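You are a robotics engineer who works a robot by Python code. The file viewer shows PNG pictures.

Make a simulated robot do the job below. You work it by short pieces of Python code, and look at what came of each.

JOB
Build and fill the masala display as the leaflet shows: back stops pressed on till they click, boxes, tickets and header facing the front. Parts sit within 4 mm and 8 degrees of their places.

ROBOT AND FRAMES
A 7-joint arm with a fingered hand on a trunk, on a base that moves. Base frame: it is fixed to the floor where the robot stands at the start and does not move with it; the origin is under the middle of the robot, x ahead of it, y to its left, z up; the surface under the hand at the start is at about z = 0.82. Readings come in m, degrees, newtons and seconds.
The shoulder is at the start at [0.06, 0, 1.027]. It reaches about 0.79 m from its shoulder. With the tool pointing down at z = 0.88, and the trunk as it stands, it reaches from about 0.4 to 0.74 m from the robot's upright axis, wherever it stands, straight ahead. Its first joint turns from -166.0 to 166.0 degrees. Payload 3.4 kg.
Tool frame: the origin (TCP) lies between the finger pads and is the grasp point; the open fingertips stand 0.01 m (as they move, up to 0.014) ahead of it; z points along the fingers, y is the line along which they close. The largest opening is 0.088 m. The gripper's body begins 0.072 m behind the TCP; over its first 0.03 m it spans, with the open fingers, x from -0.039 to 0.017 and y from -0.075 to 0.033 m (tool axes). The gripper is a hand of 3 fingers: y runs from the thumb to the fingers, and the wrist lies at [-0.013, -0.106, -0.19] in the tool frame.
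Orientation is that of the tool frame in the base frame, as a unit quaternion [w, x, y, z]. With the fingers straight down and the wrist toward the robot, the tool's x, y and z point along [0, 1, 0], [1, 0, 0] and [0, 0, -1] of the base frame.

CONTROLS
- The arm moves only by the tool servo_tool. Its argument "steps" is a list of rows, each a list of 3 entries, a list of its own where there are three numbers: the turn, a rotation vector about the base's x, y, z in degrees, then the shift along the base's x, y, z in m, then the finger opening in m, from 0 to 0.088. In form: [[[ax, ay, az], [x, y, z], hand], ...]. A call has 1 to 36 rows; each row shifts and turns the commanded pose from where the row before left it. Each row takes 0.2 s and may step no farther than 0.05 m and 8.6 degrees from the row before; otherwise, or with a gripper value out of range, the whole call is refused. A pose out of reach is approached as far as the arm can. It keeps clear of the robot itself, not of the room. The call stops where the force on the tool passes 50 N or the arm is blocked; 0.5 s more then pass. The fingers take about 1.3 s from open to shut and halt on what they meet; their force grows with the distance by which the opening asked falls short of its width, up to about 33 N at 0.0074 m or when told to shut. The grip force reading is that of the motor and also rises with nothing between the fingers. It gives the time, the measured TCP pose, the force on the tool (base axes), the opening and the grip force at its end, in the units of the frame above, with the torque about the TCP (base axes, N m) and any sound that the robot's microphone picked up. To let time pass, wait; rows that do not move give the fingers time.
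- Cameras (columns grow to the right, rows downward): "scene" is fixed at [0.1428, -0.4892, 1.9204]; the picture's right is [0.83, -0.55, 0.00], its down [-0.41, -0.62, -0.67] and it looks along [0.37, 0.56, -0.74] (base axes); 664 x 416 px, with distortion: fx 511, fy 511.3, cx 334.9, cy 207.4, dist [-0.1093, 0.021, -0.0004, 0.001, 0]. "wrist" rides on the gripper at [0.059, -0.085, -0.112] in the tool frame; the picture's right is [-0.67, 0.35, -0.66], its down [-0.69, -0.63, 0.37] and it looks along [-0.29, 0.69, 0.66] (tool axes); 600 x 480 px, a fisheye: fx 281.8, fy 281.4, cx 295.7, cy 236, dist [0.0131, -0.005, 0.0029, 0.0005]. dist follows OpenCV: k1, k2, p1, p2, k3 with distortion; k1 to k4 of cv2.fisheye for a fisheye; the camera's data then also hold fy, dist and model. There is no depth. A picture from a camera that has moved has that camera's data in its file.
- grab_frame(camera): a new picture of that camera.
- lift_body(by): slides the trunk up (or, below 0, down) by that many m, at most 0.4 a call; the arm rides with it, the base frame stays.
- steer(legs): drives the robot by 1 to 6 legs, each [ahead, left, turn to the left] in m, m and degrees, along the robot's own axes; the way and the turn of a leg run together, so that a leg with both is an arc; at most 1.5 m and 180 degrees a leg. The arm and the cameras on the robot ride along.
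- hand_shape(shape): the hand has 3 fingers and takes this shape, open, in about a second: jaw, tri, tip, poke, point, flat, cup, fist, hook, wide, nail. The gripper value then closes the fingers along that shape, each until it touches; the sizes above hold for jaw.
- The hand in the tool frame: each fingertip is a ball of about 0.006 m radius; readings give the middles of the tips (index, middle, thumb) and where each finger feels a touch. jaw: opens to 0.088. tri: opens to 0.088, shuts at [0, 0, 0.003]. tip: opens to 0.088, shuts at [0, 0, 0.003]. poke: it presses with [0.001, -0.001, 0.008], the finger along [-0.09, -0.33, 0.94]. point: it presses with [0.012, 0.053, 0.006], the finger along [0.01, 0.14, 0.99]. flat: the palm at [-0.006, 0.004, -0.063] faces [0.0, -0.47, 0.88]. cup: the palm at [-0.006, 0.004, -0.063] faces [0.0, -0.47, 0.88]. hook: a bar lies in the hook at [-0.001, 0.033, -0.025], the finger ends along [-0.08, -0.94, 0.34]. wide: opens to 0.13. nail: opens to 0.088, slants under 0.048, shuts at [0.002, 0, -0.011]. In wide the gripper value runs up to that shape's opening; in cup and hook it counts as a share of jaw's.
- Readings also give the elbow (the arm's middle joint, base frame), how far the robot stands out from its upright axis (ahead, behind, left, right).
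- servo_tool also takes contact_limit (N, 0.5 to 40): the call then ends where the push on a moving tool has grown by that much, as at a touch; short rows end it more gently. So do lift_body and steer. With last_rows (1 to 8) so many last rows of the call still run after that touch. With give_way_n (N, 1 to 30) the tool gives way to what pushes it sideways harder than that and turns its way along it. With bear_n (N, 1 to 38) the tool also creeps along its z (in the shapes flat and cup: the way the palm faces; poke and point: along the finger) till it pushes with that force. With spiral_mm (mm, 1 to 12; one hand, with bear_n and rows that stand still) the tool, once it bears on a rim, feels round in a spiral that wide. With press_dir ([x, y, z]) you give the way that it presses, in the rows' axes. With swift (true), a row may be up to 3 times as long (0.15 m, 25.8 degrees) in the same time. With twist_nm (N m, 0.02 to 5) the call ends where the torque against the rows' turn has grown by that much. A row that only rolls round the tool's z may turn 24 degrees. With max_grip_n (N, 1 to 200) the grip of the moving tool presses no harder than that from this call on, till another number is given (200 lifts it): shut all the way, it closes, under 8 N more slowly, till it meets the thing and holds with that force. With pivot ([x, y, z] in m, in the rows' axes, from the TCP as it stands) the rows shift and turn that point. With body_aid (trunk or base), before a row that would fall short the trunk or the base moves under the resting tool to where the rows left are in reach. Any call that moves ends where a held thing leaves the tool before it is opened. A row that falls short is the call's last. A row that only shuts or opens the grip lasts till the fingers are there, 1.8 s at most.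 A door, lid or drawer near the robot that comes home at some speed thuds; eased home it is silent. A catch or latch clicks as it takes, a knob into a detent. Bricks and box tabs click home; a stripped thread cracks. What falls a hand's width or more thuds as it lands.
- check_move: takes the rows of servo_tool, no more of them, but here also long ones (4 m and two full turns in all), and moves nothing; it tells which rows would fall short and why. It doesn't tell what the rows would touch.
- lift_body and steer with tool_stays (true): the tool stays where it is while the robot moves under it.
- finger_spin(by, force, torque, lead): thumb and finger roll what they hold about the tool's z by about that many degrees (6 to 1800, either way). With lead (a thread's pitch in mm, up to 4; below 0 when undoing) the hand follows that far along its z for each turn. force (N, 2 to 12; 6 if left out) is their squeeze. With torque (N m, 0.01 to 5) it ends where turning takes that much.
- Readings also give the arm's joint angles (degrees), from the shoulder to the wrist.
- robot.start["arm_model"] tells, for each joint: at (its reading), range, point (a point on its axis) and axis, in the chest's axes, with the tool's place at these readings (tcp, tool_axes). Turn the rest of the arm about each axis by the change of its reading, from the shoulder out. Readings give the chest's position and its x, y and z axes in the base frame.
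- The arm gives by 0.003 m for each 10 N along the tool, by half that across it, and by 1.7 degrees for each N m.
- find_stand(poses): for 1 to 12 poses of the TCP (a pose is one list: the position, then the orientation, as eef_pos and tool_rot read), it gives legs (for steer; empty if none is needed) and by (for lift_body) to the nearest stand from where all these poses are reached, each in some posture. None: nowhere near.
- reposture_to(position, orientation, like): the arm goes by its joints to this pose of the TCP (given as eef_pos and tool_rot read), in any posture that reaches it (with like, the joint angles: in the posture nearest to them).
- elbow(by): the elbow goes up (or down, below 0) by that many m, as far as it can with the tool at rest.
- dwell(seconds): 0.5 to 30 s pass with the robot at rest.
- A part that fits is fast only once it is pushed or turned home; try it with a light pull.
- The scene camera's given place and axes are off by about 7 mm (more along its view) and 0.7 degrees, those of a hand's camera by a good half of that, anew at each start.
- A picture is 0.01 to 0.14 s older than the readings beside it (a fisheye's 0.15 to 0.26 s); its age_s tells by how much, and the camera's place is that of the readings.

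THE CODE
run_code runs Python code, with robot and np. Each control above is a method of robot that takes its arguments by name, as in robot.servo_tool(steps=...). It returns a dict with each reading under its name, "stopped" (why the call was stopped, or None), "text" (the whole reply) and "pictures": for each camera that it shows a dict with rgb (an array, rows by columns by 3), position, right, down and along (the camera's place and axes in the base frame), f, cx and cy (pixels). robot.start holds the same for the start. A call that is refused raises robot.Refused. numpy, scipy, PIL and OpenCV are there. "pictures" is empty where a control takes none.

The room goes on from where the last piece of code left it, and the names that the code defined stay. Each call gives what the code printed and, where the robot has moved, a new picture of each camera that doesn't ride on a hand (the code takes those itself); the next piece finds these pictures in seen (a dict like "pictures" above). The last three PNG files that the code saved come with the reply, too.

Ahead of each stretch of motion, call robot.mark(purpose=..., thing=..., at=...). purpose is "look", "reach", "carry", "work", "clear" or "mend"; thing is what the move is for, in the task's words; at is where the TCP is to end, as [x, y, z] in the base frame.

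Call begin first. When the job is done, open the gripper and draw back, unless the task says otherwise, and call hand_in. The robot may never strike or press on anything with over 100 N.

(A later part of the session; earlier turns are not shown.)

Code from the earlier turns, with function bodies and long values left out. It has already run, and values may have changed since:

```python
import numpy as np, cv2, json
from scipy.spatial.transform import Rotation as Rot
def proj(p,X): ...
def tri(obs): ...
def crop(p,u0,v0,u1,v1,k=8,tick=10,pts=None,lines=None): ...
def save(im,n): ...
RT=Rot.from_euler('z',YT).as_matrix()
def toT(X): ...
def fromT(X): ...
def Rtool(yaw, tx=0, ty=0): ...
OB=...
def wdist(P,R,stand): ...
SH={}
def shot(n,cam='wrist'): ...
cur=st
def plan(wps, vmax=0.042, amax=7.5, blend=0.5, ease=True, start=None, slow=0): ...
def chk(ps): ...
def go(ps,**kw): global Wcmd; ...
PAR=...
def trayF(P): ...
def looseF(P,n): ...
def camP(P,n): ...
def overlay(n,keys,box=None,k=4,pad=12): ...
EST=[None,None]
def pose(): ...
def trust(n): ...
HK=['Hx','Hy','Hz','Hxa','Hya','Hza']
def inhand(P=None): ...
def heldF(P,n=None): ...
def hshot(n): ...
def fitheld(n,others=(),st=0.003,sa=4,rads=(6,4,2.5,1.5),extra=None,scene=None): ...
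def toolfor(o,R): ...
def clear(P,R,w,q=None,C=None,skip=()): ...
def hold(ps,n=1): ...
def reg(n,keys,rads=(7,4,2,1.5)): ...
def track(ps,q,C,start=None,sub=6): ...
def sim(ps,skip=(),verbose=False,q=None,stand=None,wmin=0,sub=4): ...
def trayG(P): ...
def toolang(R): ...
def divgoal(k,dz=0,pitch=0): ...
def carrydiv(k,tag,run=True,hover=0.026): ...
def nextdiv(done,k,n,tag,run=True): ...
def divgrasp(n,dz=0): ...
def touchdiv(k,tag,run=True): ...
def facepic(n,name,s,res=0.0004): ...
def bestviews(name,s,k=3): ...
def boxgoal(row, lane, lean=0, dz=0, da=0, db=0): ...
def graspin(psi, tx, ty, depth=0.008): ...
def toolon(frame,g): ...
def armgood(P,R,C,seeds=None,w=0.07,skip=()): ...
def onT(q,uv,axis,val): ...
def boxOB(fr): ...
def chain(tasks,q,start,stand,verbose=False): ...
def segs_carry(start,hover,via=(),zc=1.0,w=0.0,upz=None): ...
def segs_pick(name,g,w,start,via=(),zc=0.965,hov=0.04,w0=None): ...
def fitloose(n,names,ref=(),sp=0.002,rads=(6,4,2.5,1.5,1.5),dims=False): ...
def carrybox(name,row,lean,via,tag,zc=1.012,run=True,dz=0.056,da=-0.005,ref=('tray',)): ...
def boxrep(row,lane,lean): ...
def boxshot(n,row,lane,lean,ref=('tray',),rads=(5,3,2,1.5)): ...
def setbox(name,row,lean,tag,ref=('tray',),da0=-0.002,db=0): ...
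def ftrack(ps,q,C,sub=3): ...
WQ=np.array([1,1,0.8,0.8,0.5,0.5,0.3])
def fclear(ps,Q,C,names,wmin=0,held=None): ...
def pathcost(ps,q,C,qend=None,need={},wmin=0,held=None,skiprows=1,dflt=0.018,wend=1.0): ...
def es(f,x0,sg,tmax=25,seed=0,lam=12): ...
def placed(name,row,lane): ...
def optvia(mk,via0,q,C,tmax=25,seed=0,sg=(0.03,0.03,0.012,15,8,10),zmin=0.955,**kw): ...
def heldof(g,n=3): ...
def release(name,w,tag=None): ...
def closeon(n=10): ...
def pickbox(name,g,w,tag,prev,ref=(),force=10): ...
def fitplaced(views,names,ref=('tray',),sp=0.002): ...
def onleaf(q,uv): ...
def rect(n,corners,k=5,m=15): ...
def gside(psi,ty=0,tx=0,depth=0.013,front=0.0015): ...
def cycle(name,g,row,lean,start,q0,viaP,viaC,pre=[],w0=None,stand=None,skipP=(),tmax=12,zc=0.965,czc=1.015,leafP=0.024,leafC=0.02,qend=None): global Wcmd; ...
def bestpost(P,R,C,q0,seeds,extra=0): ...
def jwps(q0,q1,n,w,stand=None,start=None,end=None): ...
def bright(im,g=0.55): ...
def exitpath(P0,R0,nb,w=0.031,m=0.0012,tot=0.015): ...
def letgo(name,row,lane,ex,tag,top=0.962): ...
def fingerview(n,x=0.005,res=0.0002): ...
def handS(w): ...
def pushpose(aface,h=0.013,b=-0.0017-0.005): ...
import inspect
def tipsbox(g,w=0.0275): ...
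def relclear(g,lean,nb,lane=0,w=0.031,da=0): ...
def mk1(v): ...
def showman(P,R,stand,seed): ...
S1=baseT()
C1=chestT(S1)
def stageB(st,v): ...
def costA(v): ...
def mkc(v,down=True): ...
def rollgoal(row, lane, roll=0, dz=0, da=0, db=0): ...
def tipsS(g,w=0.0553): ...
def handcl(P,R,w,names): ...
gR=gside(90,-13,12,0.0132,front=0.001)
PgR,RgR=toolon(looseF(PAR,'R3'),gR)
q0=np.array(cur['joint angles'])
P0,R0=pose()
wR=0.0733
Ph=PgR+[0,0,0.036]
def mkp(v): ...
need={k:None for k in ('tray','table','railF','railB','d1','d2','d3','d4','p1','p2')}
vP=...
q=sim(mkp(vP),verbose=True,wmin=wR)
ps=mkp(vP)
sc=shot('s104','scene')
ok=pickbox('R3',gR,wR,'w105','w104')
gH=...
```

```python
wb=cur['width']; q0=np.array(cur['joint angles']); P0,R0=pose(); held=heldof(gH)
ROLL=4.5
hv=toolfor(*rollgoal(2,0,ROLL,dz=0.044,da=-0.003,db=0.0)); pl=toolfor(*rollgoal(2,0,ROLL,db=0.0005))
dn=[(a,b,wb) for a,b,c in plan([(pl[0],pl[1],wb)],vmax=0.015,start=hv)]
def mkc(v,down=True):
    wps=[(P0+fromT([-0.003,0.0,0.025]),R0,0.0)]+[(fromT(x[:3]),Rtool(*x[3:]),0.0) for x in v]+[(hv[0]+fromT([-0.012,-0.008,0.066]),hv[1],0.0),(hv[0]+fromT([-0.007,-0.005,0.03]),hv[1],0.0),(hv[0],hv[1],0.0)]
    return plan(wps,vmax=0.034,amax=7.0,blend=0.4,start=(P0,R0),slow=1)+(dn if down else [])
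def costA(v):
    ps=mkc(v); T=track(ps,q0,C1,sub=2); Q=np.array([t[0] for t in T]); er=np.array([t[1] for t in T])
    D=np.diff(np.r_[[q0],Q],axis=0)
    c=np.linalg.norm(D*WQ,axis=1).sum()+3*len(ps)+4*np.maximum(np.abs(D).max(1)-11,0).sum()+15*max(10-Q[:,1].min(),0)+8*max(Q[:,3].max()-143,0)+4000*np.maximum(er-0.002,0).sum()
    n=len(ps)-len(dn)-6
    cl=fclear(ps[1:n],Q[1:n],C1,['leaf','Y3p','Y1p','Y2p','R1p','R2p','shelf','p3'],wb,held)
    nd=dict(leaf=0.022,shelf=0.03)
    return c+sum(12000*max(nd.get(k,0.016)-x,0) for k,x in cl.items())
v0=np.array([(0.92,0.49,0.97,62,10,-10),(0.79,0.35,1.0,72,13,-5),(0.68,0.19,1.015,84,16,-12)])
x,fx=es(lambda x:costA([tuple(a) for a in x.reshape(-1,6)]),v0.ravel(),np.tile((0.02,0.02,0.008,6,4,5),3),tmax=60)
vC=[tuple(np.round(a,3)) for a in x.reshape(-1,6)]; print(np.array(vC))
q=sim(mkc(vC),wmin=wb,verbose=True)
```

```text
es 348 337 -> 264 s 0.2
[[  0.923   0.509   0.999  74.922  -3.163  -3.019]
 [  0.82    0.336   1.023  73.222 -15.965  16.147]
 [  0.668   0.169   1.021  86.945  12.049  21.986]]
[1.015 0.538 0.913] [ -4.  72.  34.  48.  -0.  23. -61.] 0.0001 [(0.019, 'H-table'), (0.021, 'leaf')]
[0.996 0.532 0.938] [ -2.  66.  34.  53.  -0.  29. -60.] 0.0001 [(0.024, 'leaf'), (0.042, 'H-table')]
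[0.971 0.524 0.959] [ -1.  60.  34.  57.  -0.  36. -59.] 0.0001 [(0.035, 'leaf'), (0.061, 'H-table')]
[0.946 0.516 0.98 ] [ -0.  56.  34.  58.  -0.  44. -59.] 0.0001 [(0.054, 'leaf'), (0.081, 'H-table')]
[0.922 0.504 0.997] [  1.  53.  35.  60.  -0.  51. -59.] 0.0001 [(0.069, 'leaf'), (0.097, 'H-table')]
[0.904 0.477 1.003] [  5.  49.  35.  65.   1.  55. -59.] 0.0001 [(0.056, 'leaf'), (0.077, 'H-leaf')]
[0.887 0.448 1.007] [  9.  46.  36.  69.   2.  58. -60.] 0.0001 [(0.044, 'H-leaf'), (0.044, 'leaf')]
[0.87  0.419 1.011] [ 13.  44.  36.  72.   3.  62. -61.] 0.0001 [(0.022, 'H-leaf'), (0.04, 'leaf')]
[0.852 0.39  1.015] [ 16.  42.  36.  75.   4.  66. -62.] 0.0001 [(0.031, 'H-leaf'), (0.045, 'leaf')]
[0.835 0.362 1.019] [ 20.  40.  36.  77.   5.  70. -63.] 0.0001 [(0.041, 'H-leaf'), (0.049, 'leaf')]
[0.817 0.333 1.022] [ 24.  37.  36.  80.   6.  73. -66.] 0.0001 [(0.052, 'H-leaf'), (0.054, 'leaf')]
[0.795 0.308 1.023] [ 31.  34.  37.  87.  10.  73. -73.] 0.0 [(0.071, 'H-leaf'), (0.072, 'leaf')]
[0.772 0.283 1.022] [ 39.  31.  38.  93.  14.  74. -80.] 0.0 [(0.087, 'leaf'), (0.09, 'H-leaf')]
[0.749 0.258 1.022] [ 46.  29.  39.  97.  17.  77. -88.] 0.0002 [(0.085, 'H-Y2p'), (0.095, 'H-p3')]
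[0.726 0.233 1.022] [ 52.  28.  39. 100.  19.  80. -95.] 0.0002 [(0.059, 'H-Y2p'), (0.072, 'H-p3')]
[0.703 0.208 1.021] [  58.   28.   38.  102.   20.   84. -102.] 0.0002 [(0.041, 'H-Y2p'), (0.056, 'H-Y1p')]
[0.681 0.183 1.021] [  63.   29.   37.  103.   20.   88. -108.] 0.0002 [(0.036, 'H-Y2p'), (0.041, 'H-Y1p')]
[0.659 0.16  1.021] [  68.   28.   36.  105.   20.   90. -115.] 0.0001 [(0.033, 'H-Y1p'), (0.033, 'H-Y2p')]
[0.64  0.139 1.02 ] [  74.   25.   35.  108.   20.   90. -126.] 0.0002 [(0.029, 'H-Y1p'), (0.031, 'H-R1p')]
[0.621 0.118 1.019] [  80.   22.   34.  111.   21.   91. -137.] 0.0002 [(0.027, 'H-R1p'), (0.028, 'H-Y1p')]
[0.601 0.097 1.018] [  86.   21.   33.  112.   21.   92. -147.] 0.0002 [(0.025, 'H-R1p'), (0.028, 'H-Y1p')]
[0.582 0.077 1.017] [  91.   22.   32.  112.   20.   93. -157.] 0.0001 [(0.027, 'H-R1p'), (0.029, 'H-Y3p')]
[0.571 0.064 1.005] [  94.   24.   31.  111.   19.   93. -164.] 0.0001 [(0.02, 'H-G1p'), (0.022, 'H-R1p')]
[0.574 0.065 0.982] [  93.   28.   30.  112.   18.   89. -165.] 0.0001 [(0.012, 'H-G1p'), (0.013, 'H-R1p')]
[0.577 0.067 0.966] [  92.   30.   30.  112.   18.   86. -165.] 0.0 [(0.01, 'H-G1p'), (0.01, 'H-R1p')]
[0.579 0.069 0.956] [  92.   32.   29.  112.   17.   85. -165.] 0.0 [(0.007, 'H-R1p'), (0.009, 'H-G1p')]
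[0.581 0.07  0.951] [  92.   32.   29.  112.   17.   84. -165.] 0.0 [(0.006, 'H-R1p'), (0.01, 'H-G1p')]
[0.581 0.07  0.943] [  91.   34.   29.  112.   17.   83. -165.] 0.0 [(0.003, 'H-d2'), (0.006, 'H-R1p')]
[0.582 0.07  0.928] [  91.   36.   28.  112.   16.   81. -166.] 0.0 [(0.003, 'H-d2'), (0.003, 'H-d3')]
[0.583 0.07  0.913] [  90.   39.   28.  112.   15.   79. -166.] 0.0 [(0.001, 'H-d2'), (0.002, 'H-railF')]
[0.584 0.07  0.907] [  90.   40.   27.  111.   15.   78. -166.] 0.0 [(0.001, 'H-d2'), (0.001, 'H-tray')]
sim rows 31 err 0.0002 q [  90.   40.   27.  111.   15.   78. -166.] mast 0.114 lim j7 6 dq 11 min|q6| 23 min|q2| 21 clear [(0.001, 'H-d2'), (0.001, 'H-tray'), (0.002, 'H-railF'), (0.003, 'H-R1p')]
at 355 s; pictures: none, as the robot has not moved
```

```python
vC=[(0.922,0.508,0.985,66,6,-8),(0.800,0.352,1.012,73,6,0),(0.665,0.170,1.02,85,14,-3)]
ps=mkc(vC,False)
q=sim(ps,wmin=wb,verbose=True); t=chk(ps)
T=track(ps,q0,C1,sub=2); Q=np.array([a[0] for a in T]); cl=fclear(ps[1:],Q[1:],C1,['leaf','Y3p','Y1p','Y2p','R2p','G1p'],wb,held); print(cl)
def rollshot(n,row,lane,roll,ref=('tray',),fith=True,**kw):
    hshot(n); reg(n,list(ref))
    if fith: fitheld(n,rads=(5,3,2,1.5),st=0.001,sa=1.5)
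    trust(n); o,R=heldF(PAR); to,tR=trayF(PAR); og,Rg=rollgoal(row,lane,roll,**kw)
    print('off goal mm',np.round((o-og)@tR*1000,1),'top',np.round((o+R[:,2]*PAR['bh']-og-Rg[:,2]*PAR['bh'])@tR*1000,1),'ypr',np.round(Rot.from_matrix(tR.T@R).as_euler('ZYX',degrees=True),2))
    save(overlay(n,['H']+list(ref),(80,130,420,470),3),'a.png')
if 'every row is in reach' in t and cl['leaf']>0.015 and min(cl.values())>0.007:
    robot.mark(purpose='carry',thing='red box (front row)',at=[float(x) for x in pl[0]])
    go(hold(ps,2)); rollshot('w106',2,0,ROLL,ref=('tray','Y3p'))
```

```text
[1.015 0.538 0.913] [ -4.  71.  34.  49.  -0.  23. -61.] 0.0001 [(0.019, 'H-table'), (0.021, 'leaf')]
[0.995 0.531 0.935] [ -0.  64.  35.  58.   0.  23. -60.] 0.0 [(0.023, 'leaf'), (0.04, 'H-table')]
[0.968 0.523 0.954] [  3.  57.  36.  68.   1.  24. -60.] 0.0 [(0.033, 'leaf'), (0.058, 'H-table')]
[0.941 0.514 0.972] [  7.  51.  38.  75.   2.  26. -60.] 0.0 [(0.049, 'leaf'), (0.075, 'H-table')]
[0.916 0.499 0.986] [ 12.  46.  42.  82.   4.  27. -61.] 0.0 [(0.06, 'leaf'), (0.088, 'H-table')]
[0.895 0.474 0.991] [ 20.  43.  46.  89.   6.  28. -65.] 0.0 [(0.054, 'leaf'), (0.086, 'H-leaf')]
[0.875 0.448 0.995] [ 28.  40.  51.  95.   9.  30. -70.] 0.0 [(0.056, 'H-leaf'), (0.056, 'leaf')]
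[0.854 0.421 1.   ] [ 37.  38.  55. 100.  11.  33. -74.] 0.0 [(0.03, 'H-leaf'), (0.048, 'leaf')]
[0.834 0.395 1.005] [ 45.  36.  60. 105.  13.  36. -78.] 0.0 [(0.029, 'H-leaf'), (0.055, 'leaf')]
[0.813 0.369 1.009] [ 54.  34.  64. 108.  15.  39. -83.] 0.0 [(0.04, 'H-leaf'), (0.067, 'leaf')]
[0.793 0.342 1.012] [ 63.  33.  67. 112.  17.  43. -88.] 0.0 [(0.052, 'H-leaf'), (0.075, 'leaf')]
[0.773 0.315 1.014] [ 72.  33.  71. 115.  18.  47. -94.] 0.0 [(0.069, 'H-leaf'), (0.092, 'leaf')]
[0.753 0.288 1.015] [  81.   33.   74.  118.   19.   51. -100.] 0.0002 [(0.085, 'H-leaf'), (0.109, 'leaf')]
[0.733 0.261 1.016] [  89.   33.   77.  120.   18.   55. -105.] 0.0002 [(0.084, 'H-Y2p'), (0.093, 'H-p3')]
[0.713 0.234 1.017] [  96.   34.   78.  120.   17.   60. -110.] 0.0001 [(0.055, 'H-Y2p'), (0.068, 'H-p3')]
[0.693 0.207 1.018] [ 102.   35.   78.  120.   15.   65. -114.] 0.0001 [(0.035, 'H-Y2p'), (0.049, 'H-Y1p')]
[0.673 0.18  1.019] [ 106.   36.   77.  119.   13.   71. -118.] 0.0001 [(0.029, 'H-Y2p'), (0.036, 'H-Y1p')]
[0.651 0.154 1.02 ] [ 111.   38.   76.  118.   10.   75. -123.] 0.0001 [(0.027, 'H-Y2p'), (0.03, 'H-Y1p')]
[0.629 0.129 1.019] [ 117.   39.   76.  118.    8.   79. -128.] 0.0001 [(0.027, 'H-R1p'), (0.027, 'H-R2p')]
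[0.606 0.104 1.018] [ 121.   41.   75.  116.    5.   83. -133.] 0.0002 [(0.026, 'H-R1p'), (0.028, 'H-Y1p')]
[0.584 0.079 1.017] [ 124.   43.   73.  113.    2.   88. -138.] 0.0002 [(0.026, 'H-R1p'), (0.03, 'H-Y1p')]
[0.571 0.064 1.005] [ 124.   46.   71.  111.   -1.   89. -141.] 0.0001 [(0.02, 'H-G1p'), (0.022, 'H-R1p')]
[0.574 0.065 0.982] [ 122.   49.   68.  112.   -3.   86. -142.] 0.0001 [(0.012, 'H-G1p'), (0.013, 'H-R1p')]
[0.577 0.067 0.966] [ 120.   51.   66.  112.   -4.   83. -142.] 0.0 [(0.01, 'H-G1p'), (0.01, 'H-R1p')]
[0.579 0.069 0.956] [ 119.   52.   65.  112.   -5.   82. -142.] 0.0 [(0.007, 'H-R1p'), (0.009, 'H-G1p')]
[0.581 0.07  0.951] [ 119.   52.   64.  112.   -5.   81. -142.] 0.0 [(0.006, 'H-R1p'), (0.01, 'H-G1p')]
sim rows 26 err 0.0002 q [ 119.   52.   64.  112.   -5.   81. -142.] mast 0.114 lim j6 26 dq 10 min|q6| 23 min|q2| 33 clear [(0.006, 'H-R1p'), (0.009, 'H-G1p'), (0.01, 'H-d2'), (0.011, 'H-Y3p')]
check: every row is in reach
fingertips at the last pose, as now bent (base frame): [[0.515, 0.272, 0.953], [0.528, 0.277, 0.956], [0.542, 0.215, 0.937]]
{'leaf': np.float64(0.023477561015530356), 'Y3p': np.float64(0.010699931829295635), 'Y1p': np.float64(0.012686883353995437), 'Y2p': np.float64(0.027008897998646822), 'R2p': np.float64(0.026564371485552647), 'G1p': np.float64(0.008637868994300522)}
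t 362.0 stop None T [0.58   0.07   0.9479] F [0.3, 0.2, -0.1] M [0.0, 0.0, 0.0] w 0.0496 g 9.7 q [118.1, 52.5, 63.4, 112.5, -5.6, 81.1, -142.1]
    mean force: [0.0, 0.01, -0.71] | touch: [[0.0038, 0.0284, 0.0021], [-0.0089, 0.0276, 0.0032], [-0.0002, -0.0289, 0.003]] | joints allow a turn about the tool's z of: [100.0, -90.0]
   off aim mm [-0.5  0.2 -3.1] deg [0.12 0.06 0.18]
[('w106', 425, 0.14)]
w106_0=-0.04  w106_1=0.07  w106_2=-0.22  w106_3=-0.62  w106_4=-0.25  w106_5=-0.93
[('w106', 189, 0.25)]
Hx=15.18(0.10)  Hy=-13.49(0.16)  Hz=70.13(0.24)  Hxa=0.97(0.20)  Hya=1.36(0.11)  Hza=-0.74(0.16)
held origin T [0.5808 0.0786 0.8754] rot(T) [-0.26  1.15  5.73]
off goal mm [-5.8  2.5 41.8] top [-4.1  0.7 41.7] ypr [-0.28  1.15  5.73]
at 362 s; pictures: scene, a.png
```

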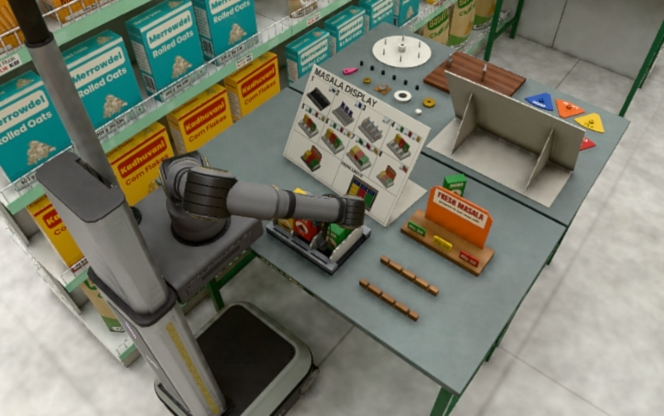

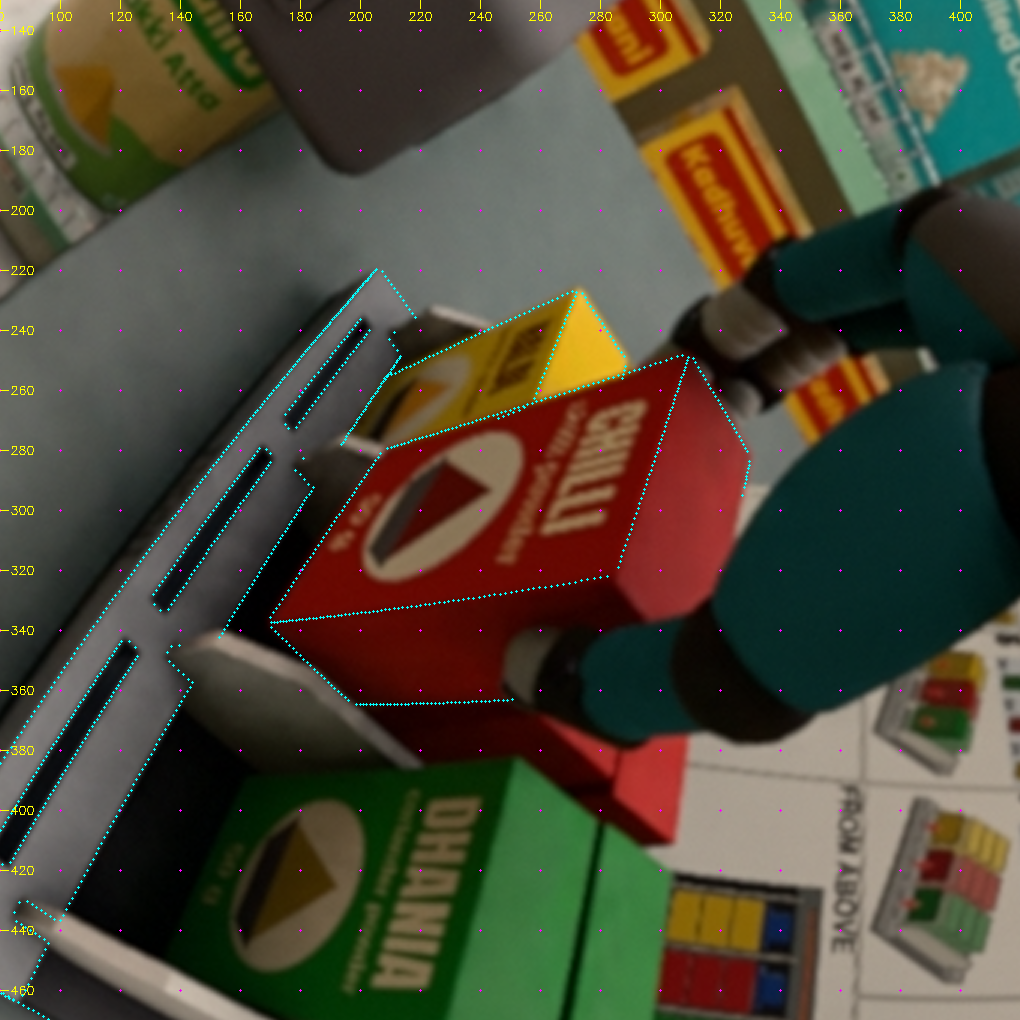

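```python
fitplaced(['w106'],['G1p','Y3p'],ref=('tray',),sp=0.002)
def G_(dz,da=0,db=0.0006): return toolfor(*rollgoal(2,0,ROLL,dz=dz,da=da,db=db))
A=G_(0.030); B=G_(0.020); Cc=G_(0.003); D=G_(-0.002)
p1=plan([(A[0],A[1],0.),(B[0],B[1],0.),(Cc[0],Cc[1],0.)],vmax=0.005,amax=1,blend=0,ease=False); p2=plan([(D[0],D[1],0.)],vmax=0.0017,blend=0,ease=False,start=Cc)
sim(p1,wmin=0.0553); print(handcl(*G_(0),0.0553,['Y3p','R1p','Y1p','G1p','d2']))
go(hold(p1+p2),contact_limit=2.0)
svH={k:PAR[k] for k in HK}
rollshot('w107',2,0,ROLL,ref=('tray','Y3p','G1p'),fith=False)
fitheld('w107',rads=(4,3,2,1.5),st=0.0007,sa=0.8)
```

```text
[('w106', 578, 0.16)]
G1px=-13.73(0.07)  G1py=-65.12(0.12)  G1pZa=1.30(0.28)  Y3px=-42.09(0.16)  Y3py=66.65(0.36)  Y3pZa=0.65(0.31)
sim rows 8 err 0.0 q [ 116.   57.   59.  113.  -10.   76. -144.] mast 0.114 lim j7 28 dq 1 min|q6| 76 min|q2| 53 clear [(0.002, 'H-d2'), (0.003, 'H-R1p'), (0.003, 'H-d3'), (0.003, 'H-railF')]
{'Y3p': 2.6, 'R1p': 6.8, 'Y1p': 10.7, 'G1p': 8.5, 'd2': 22.3}
t 364.8 stop stopped in row 12: the force on the tool changed by as much as was asked; the commanded pose now lies on the row's line, as far along as the tool got T [0.5837 0.0707 0.9077] F [0.1, -0.2, -1.8] M [0.03, 0.06, 0.02] w 0.0506 g 10.0 q [114.9, 57.3, 58.8, 112.1, -9.7, 75.9, -144.2]
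    touch: [[0.0039, 0.0276, 0.003], [-0.0089, 0.0277, 0.0023], [-0.0005, -0.0293, 0.0025]] | joints allow a turn about the tool's z of: [70.0, -90.0] | stopped in row 12: the force on the tool changed by as much as was asked; the commanded pose now lies on the row's line, as far along as the tool got
   off aim mm [ 0.3 -0.2  3.4] deg [ 0.01 -0.03  0.28]
[('w107', 649, 0.21)]
w107_0=0.01  w107_1=-0.01  w107_2=-0.03  w107_3=-1.05  w107_4=0.43  w107_5=-0.16
off goal mm [-0.1  1.1  0.9] top [-0.1  0.8  0.9] ypr [0.24 0.   4.7 ]
[('w107', 100, 0.21)]
Hx=15.26(0.34)  Hy=-13.21(0.47)  Hz=69.53(0.42)  Hxa=1.26(0.26)  Hya=1.14(0.19)  Hza=0.32(0.23)
held origin T [0.5862 0.0773 0.8351] rot(T) [ 1.3  -0.29  4.98]
at 365 s; pictures: scene, a.png
```

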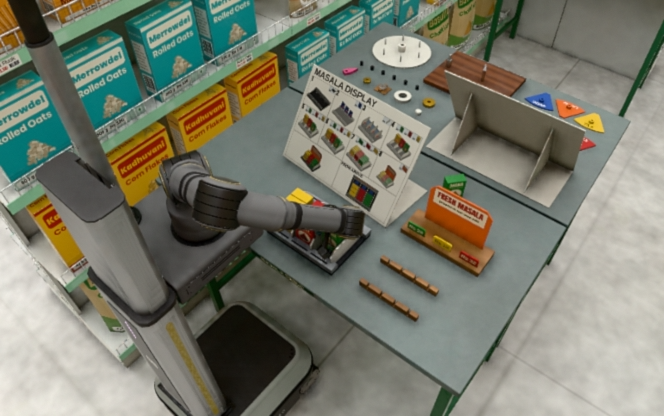

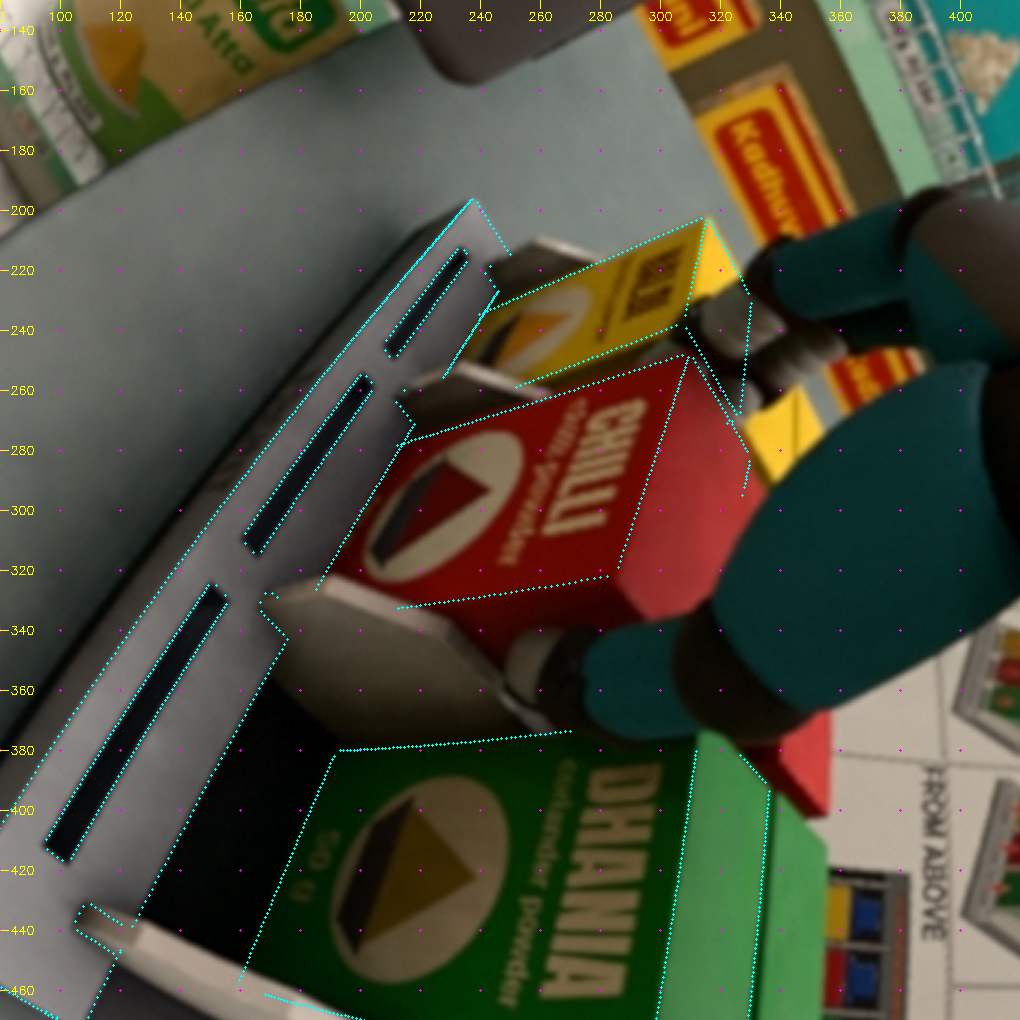

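```python
sc=SH['s104']; save(crop(sc,390,165,505,285,9,10),'a.png')
def views_of(PT,rad=0.09):
    out=[]
    for n,p in SH.items():
        if p.get('model')!='fisheye': continue
        try: q=camP(PAR,n)
        except Exception: q=p
        uv=proj(q,fromT(PT)[None])[0]; d=np.linalg.norm(fromT(PT)-q['position'])
        if 30<uv[0]<570 and 20<uv[1]<460 and (fromT(PT)-q['position'])@q['along']>0: out.append((round(float(d),3),n,np.round(uv).tolist()))
    return sorted(out)
print(views_of([0.84,-0.2,0.88])[:25]); print(views_of([0.97,-0.14,0.88])[:12])
```

```text
[(0.234, 'w50', [65.0, 50.0]), (0.256, 'w58', [114.0, 41.0]), (0.32, 'w34', [196.0, 24.0]), (0.32, 'w35', [196.0, 23.0]), (0.32, 'w36', [196.0, 23.0]), (0.32, 'w37', [196.0, 23.0]), (0.32, 'w38', [196.0, 23.0]), (0.321, 'w33', [184.0, 26.0]), (0.324, 'w40', [225.0, 23.0]), (0.326, 'w39', [231.0, 25.0]), (0.326, 'w42', [240.0, 26.0]), (0.327, 'w43', [238.0, 26.0]), (0.328, 'w41', [237.0, 28.0]), (0.328, 'w44', [238.0, 26.0]), (0.39, 'w47', [234.0, 48.0]), (0.391, 'w11', [439.0, 278.0]), (0.391, 'w12', [439.0, 278.0]), (0.393, 'w10', [432.0, 285.0]), (0.4, 'w70', [249.0, 31.0]), (0.4, 'w71', [249.0, 30.0]), (0.4, 'w9', [417.0, 287.0]), (0.411, 'w79', [447.0, 290.0]), (0.429, 'w69', [230.0, 64.0]), (0.435, 'w56', [271.0, 25.0]), (0.436, 'w54', [254.0, 30.0])]
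[(0.457, 'w11', [408.0, 196.0]), (0.457, 'w12', [408.0, 196.0]), (0.458, 'w10', [403.0, 203.0]), (0.462, 'w9', [395.0, 202.0]), (0.487, 'w79', [417.0, 216.0]), (0.489, 'w28', [428.0, 209.0]), (0.489, 'w30', [434.0, 203.0]), (0.49, 'w29', [430.0, 208.0]), (0.491, 'w27', [420.0, 207.0]), (0.494, 'w16', [536.0, 235.0]), (0.498, 'w18', [521.0, 229.0]), (0.498, 'w22', [521.0, 220.0])]
at 365 s; pictures: a.png
```

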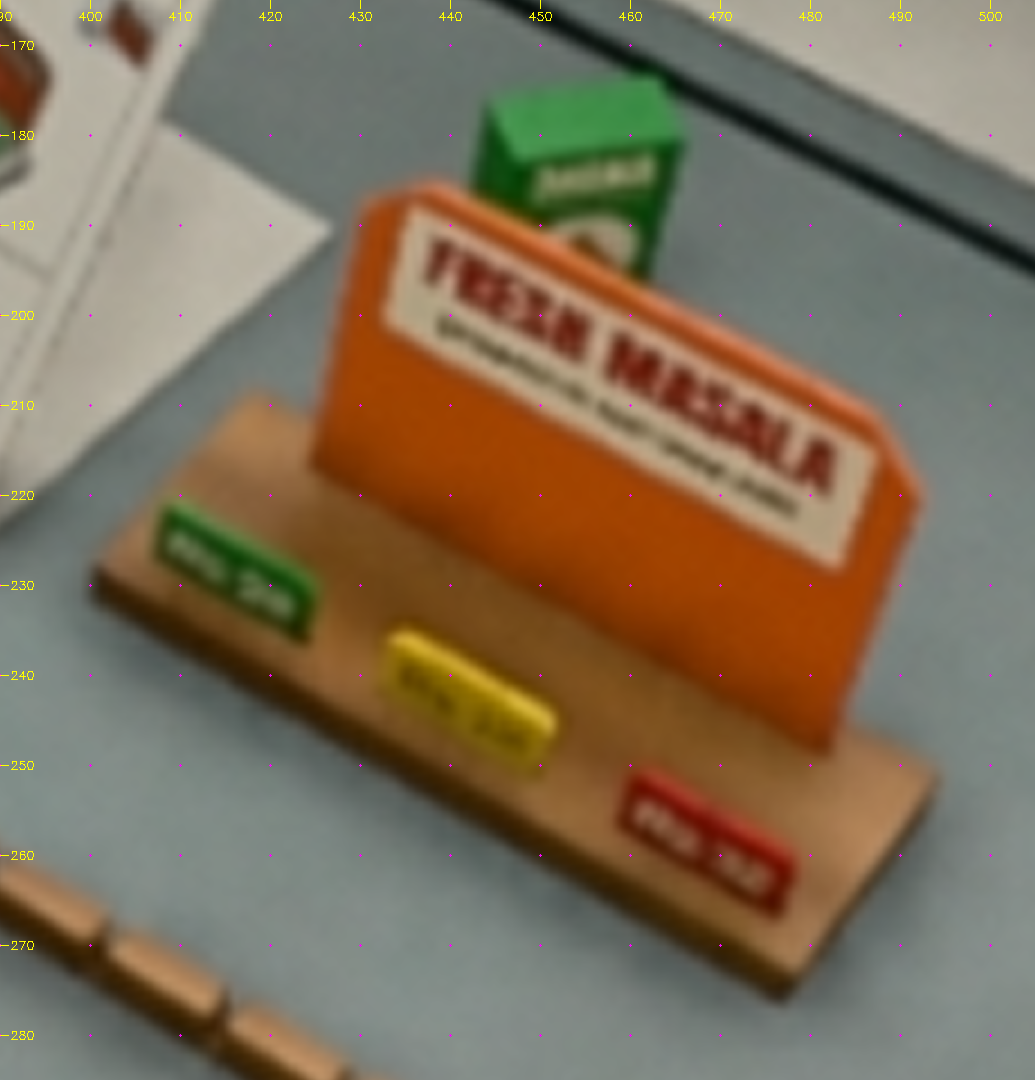

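```python
save(crop(SH['w11'],370,160,520,350,6,10),'a.png')
save(crop(SH['w79'],380,180,530,350,6,10),'b.png')
save(crop(SH['w58'],20,0,260,130,5,10),'c.png')
```

```text
at 365 s; pictures: a.png, b.png, c.png
```

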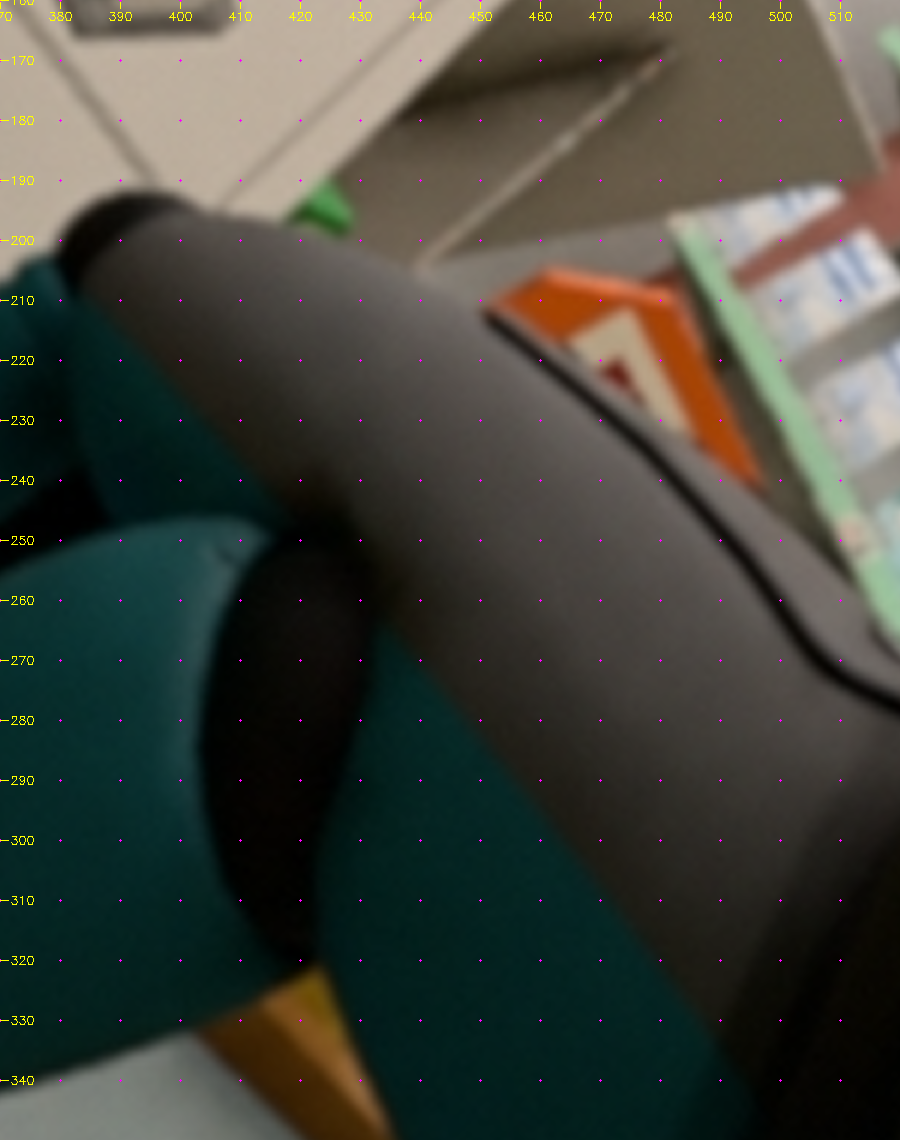

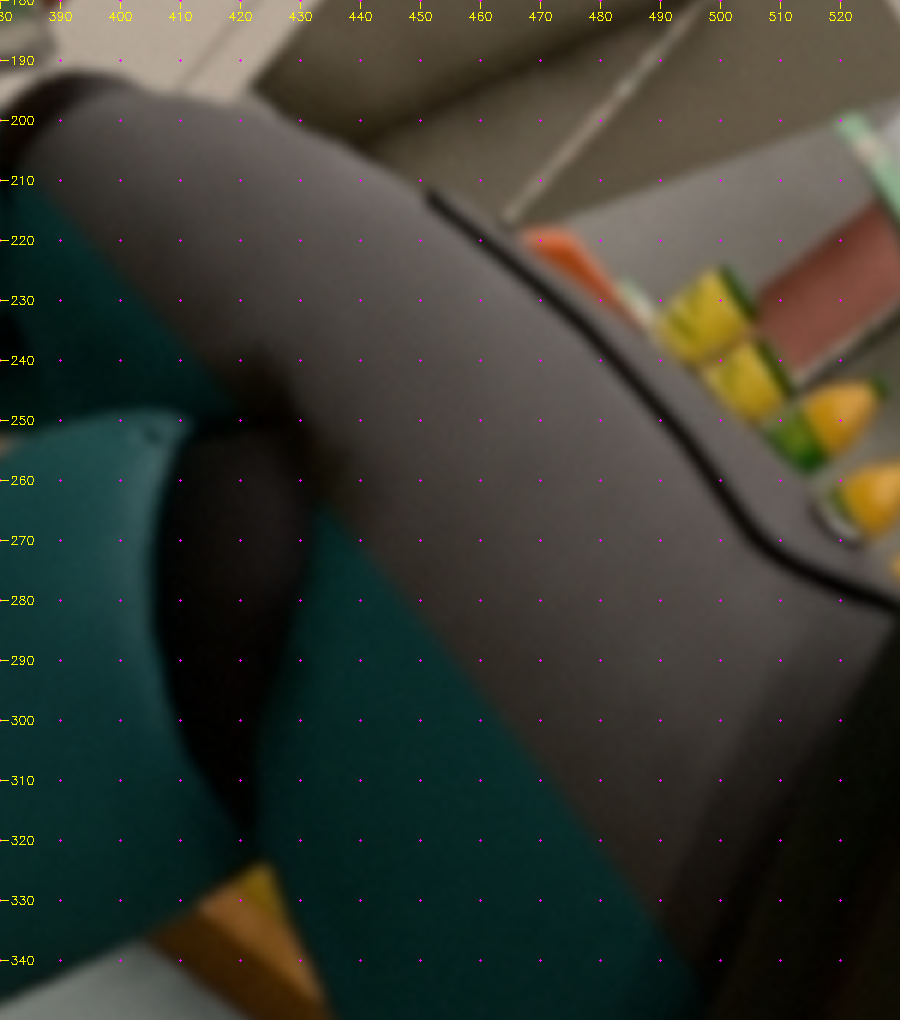

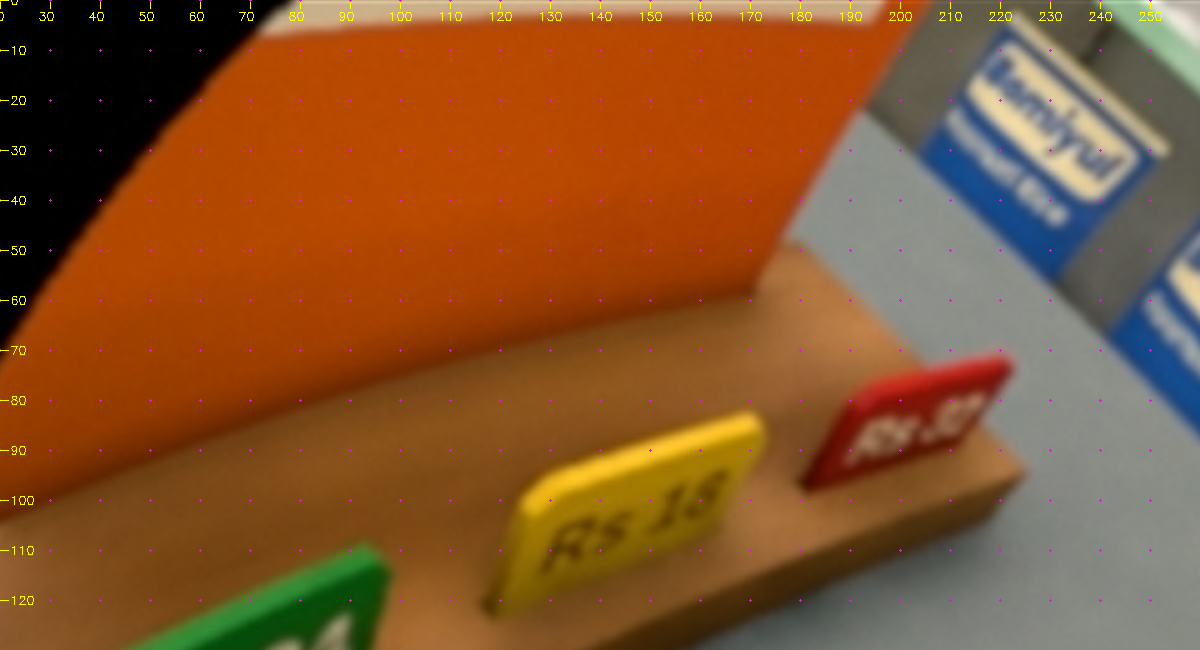

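```python
save(crop(SH['w58'],0,0,260,230,4,10),'a.png')
save(crop(SH['w45'],0,0,330,260,3,20),'b.png')
save(crop(SH['w96'],430,120,600,290,6,10),'c.png')
print([n for n in SH if n[0]=='s'])
```

```text
['s0', 's1', 's2', 's3', 's4', 's5', 's9', 's10', 's11', 's13', 's18', 's24', 's30', 's31', 's33', 's66', 's67', 's76', 's80', 's84', 's89', 's93', 's97', 's104']
at 365 s; pictures: a.png, b.png, c.png
```

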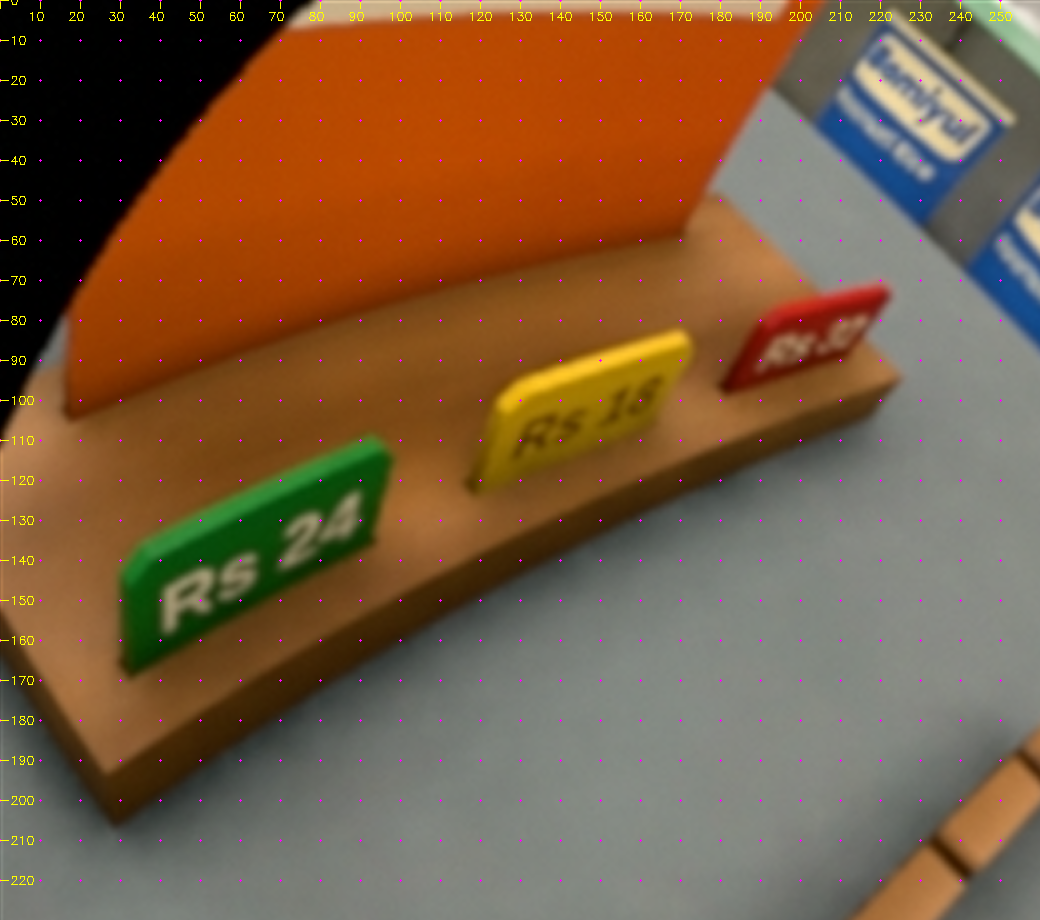

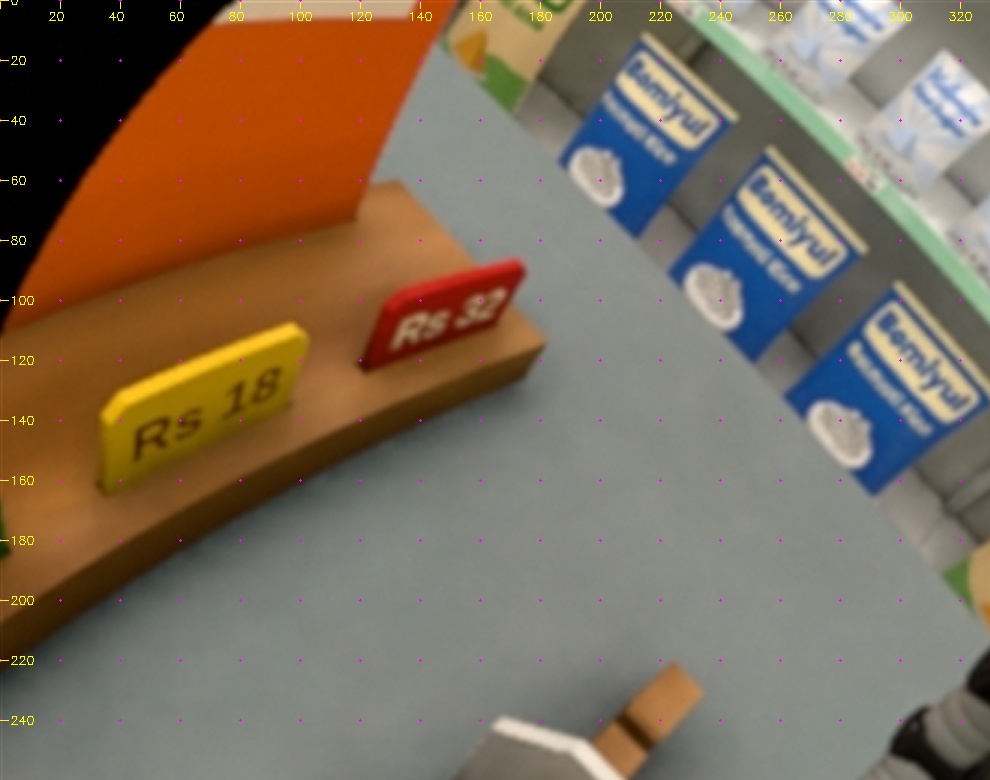

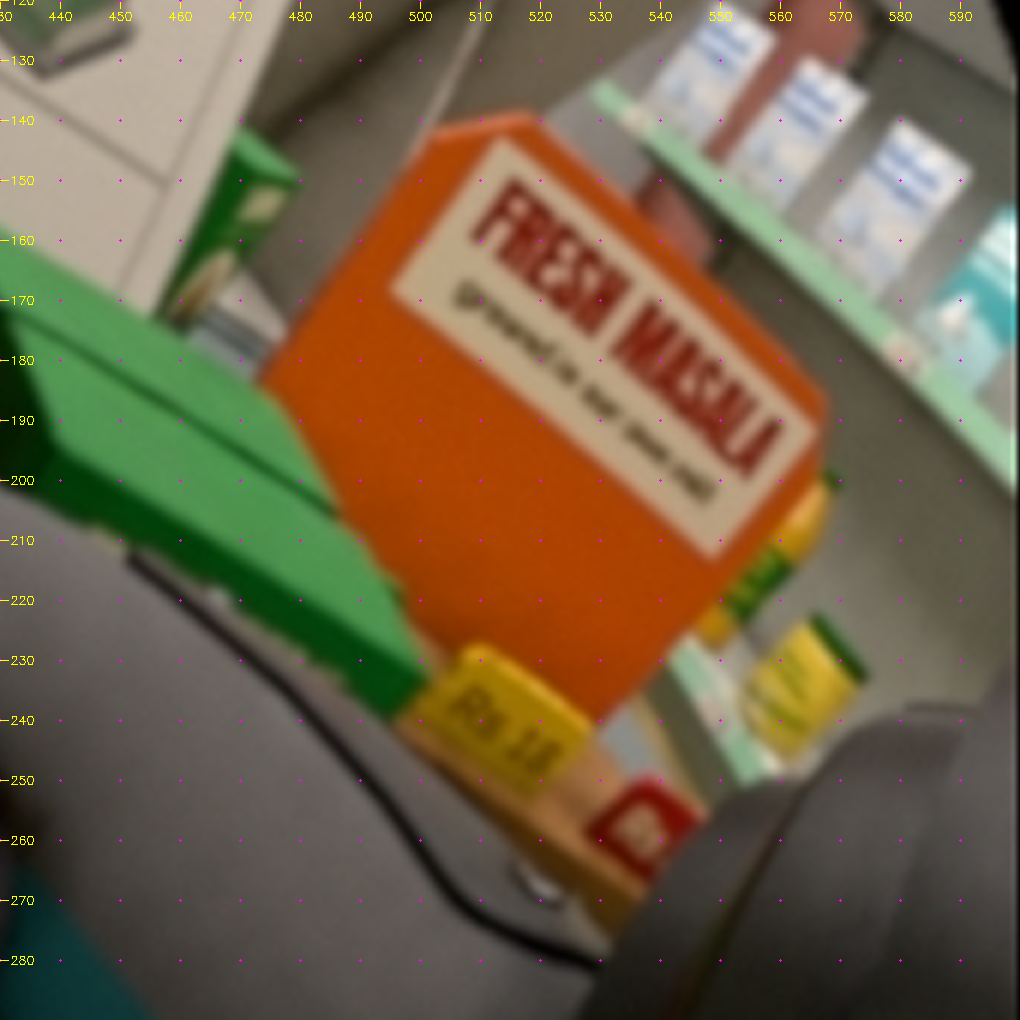

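```python
qs=camP(PAR,'s104'); q58=camP(PAR,'w58'); q45=camP(PAR,'w45'); q96=camP(PAR,'w96')
def T3(name,obs):
    X,e=tri(obs); print(name,np.round(toT(X),4),'h',round(X[2]-PAR['tz'],4),[a.tolist() for a in e]); return toT(X)
T3('holder FL top',[(qs,(400.3,228.2)),(q58,(26.5,193))])
T3('holder FL bot',[(qs,(399.8,231.5)),(q58,(28.5,206.5))])
T3('holder FR top',[(qs,(478.3,272.7)),(q58,(225.5,94.5)),(q45,(182,114.3))])
T3('holder BR top',[(qs,(494.7,250.8)),(q58,(179,48.5)),(q45,(132.5,60))])
T3('hdr BL',[(qs,(424.5,217)),(q58,(17,105))])
T3('hdr BR',[(qs,(482,249)),(q58,(171,58.7)),(q45,(118.5,73.5))])
T3('hdr TL',[(qs,(437.5,186)),(q96,(517,139))])
T3('hdr TL2',[(qs,(430,188.5)),(q96,(502.5,143))])
T3('hdr TR',[(qs,(487,211.5)),(q96,(567.5,186.5))])
T3('tg BL',[(qs,(407,227)),(q58,(32.5,169.5))])
T3('tg BR',[(qs,(424,236.5)),(q58,(93.5,135.5))])
T3('tg TR',[(qs,(424,228.3)),(q58,(93,109.5))])
T3('ty BL',[(qs,(432,241.5)),(q58,(119,123.5)),(q45,(36,164.5))])
T3('ty TR',[(qs,(450.5,243.5)),(q58,(170,83.3)),(q45,(97.5,108))])
T3('tr BL',[(qs,(458.5,256.5)),(q58,(181.5,98.3)),(q45,(121.5,123.5))])
T3('tr TR',[(qs,(477.5,258.7)),(q58,(220.5,71.7)),(q45,(172,87))])
for uv in ((444,176),(462.8,173.3),(466,180.2),(448,183)): print(np.round(onT(qs,uv,2,PAR['tz']+PAR['bh']),4))
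print(np.round(onT(qs,(418,208.3),2,PAR['tz']+0.015),4))
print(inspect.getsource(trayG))
print({k:round(v,4) for k,v in PAR.items() if not (k[0] in 'ws' and k[1].isdigit()) and k[:2] not in('cW','cS')})
```

```text
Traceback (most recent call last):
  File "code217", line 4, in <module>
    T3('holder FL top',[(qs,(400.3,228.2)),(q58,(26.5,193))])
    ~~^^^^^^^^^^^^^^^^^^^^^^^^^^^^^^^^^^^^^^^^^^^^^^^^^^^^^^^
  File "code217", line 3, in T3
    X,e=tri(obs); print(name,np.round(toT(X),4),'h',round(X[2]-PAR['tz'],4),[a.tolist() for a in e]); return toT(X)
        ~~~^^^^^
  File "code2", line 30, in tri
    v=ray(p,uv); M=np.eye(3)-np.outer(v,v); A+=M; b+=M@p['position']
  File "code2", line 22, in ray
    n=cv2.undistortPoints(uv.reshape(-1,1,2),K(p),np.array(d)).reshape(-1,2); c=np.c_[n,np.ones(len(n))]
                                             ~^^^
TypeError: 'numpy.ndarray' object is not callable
at 365 s; pictures: none, as the robot has not moved
```

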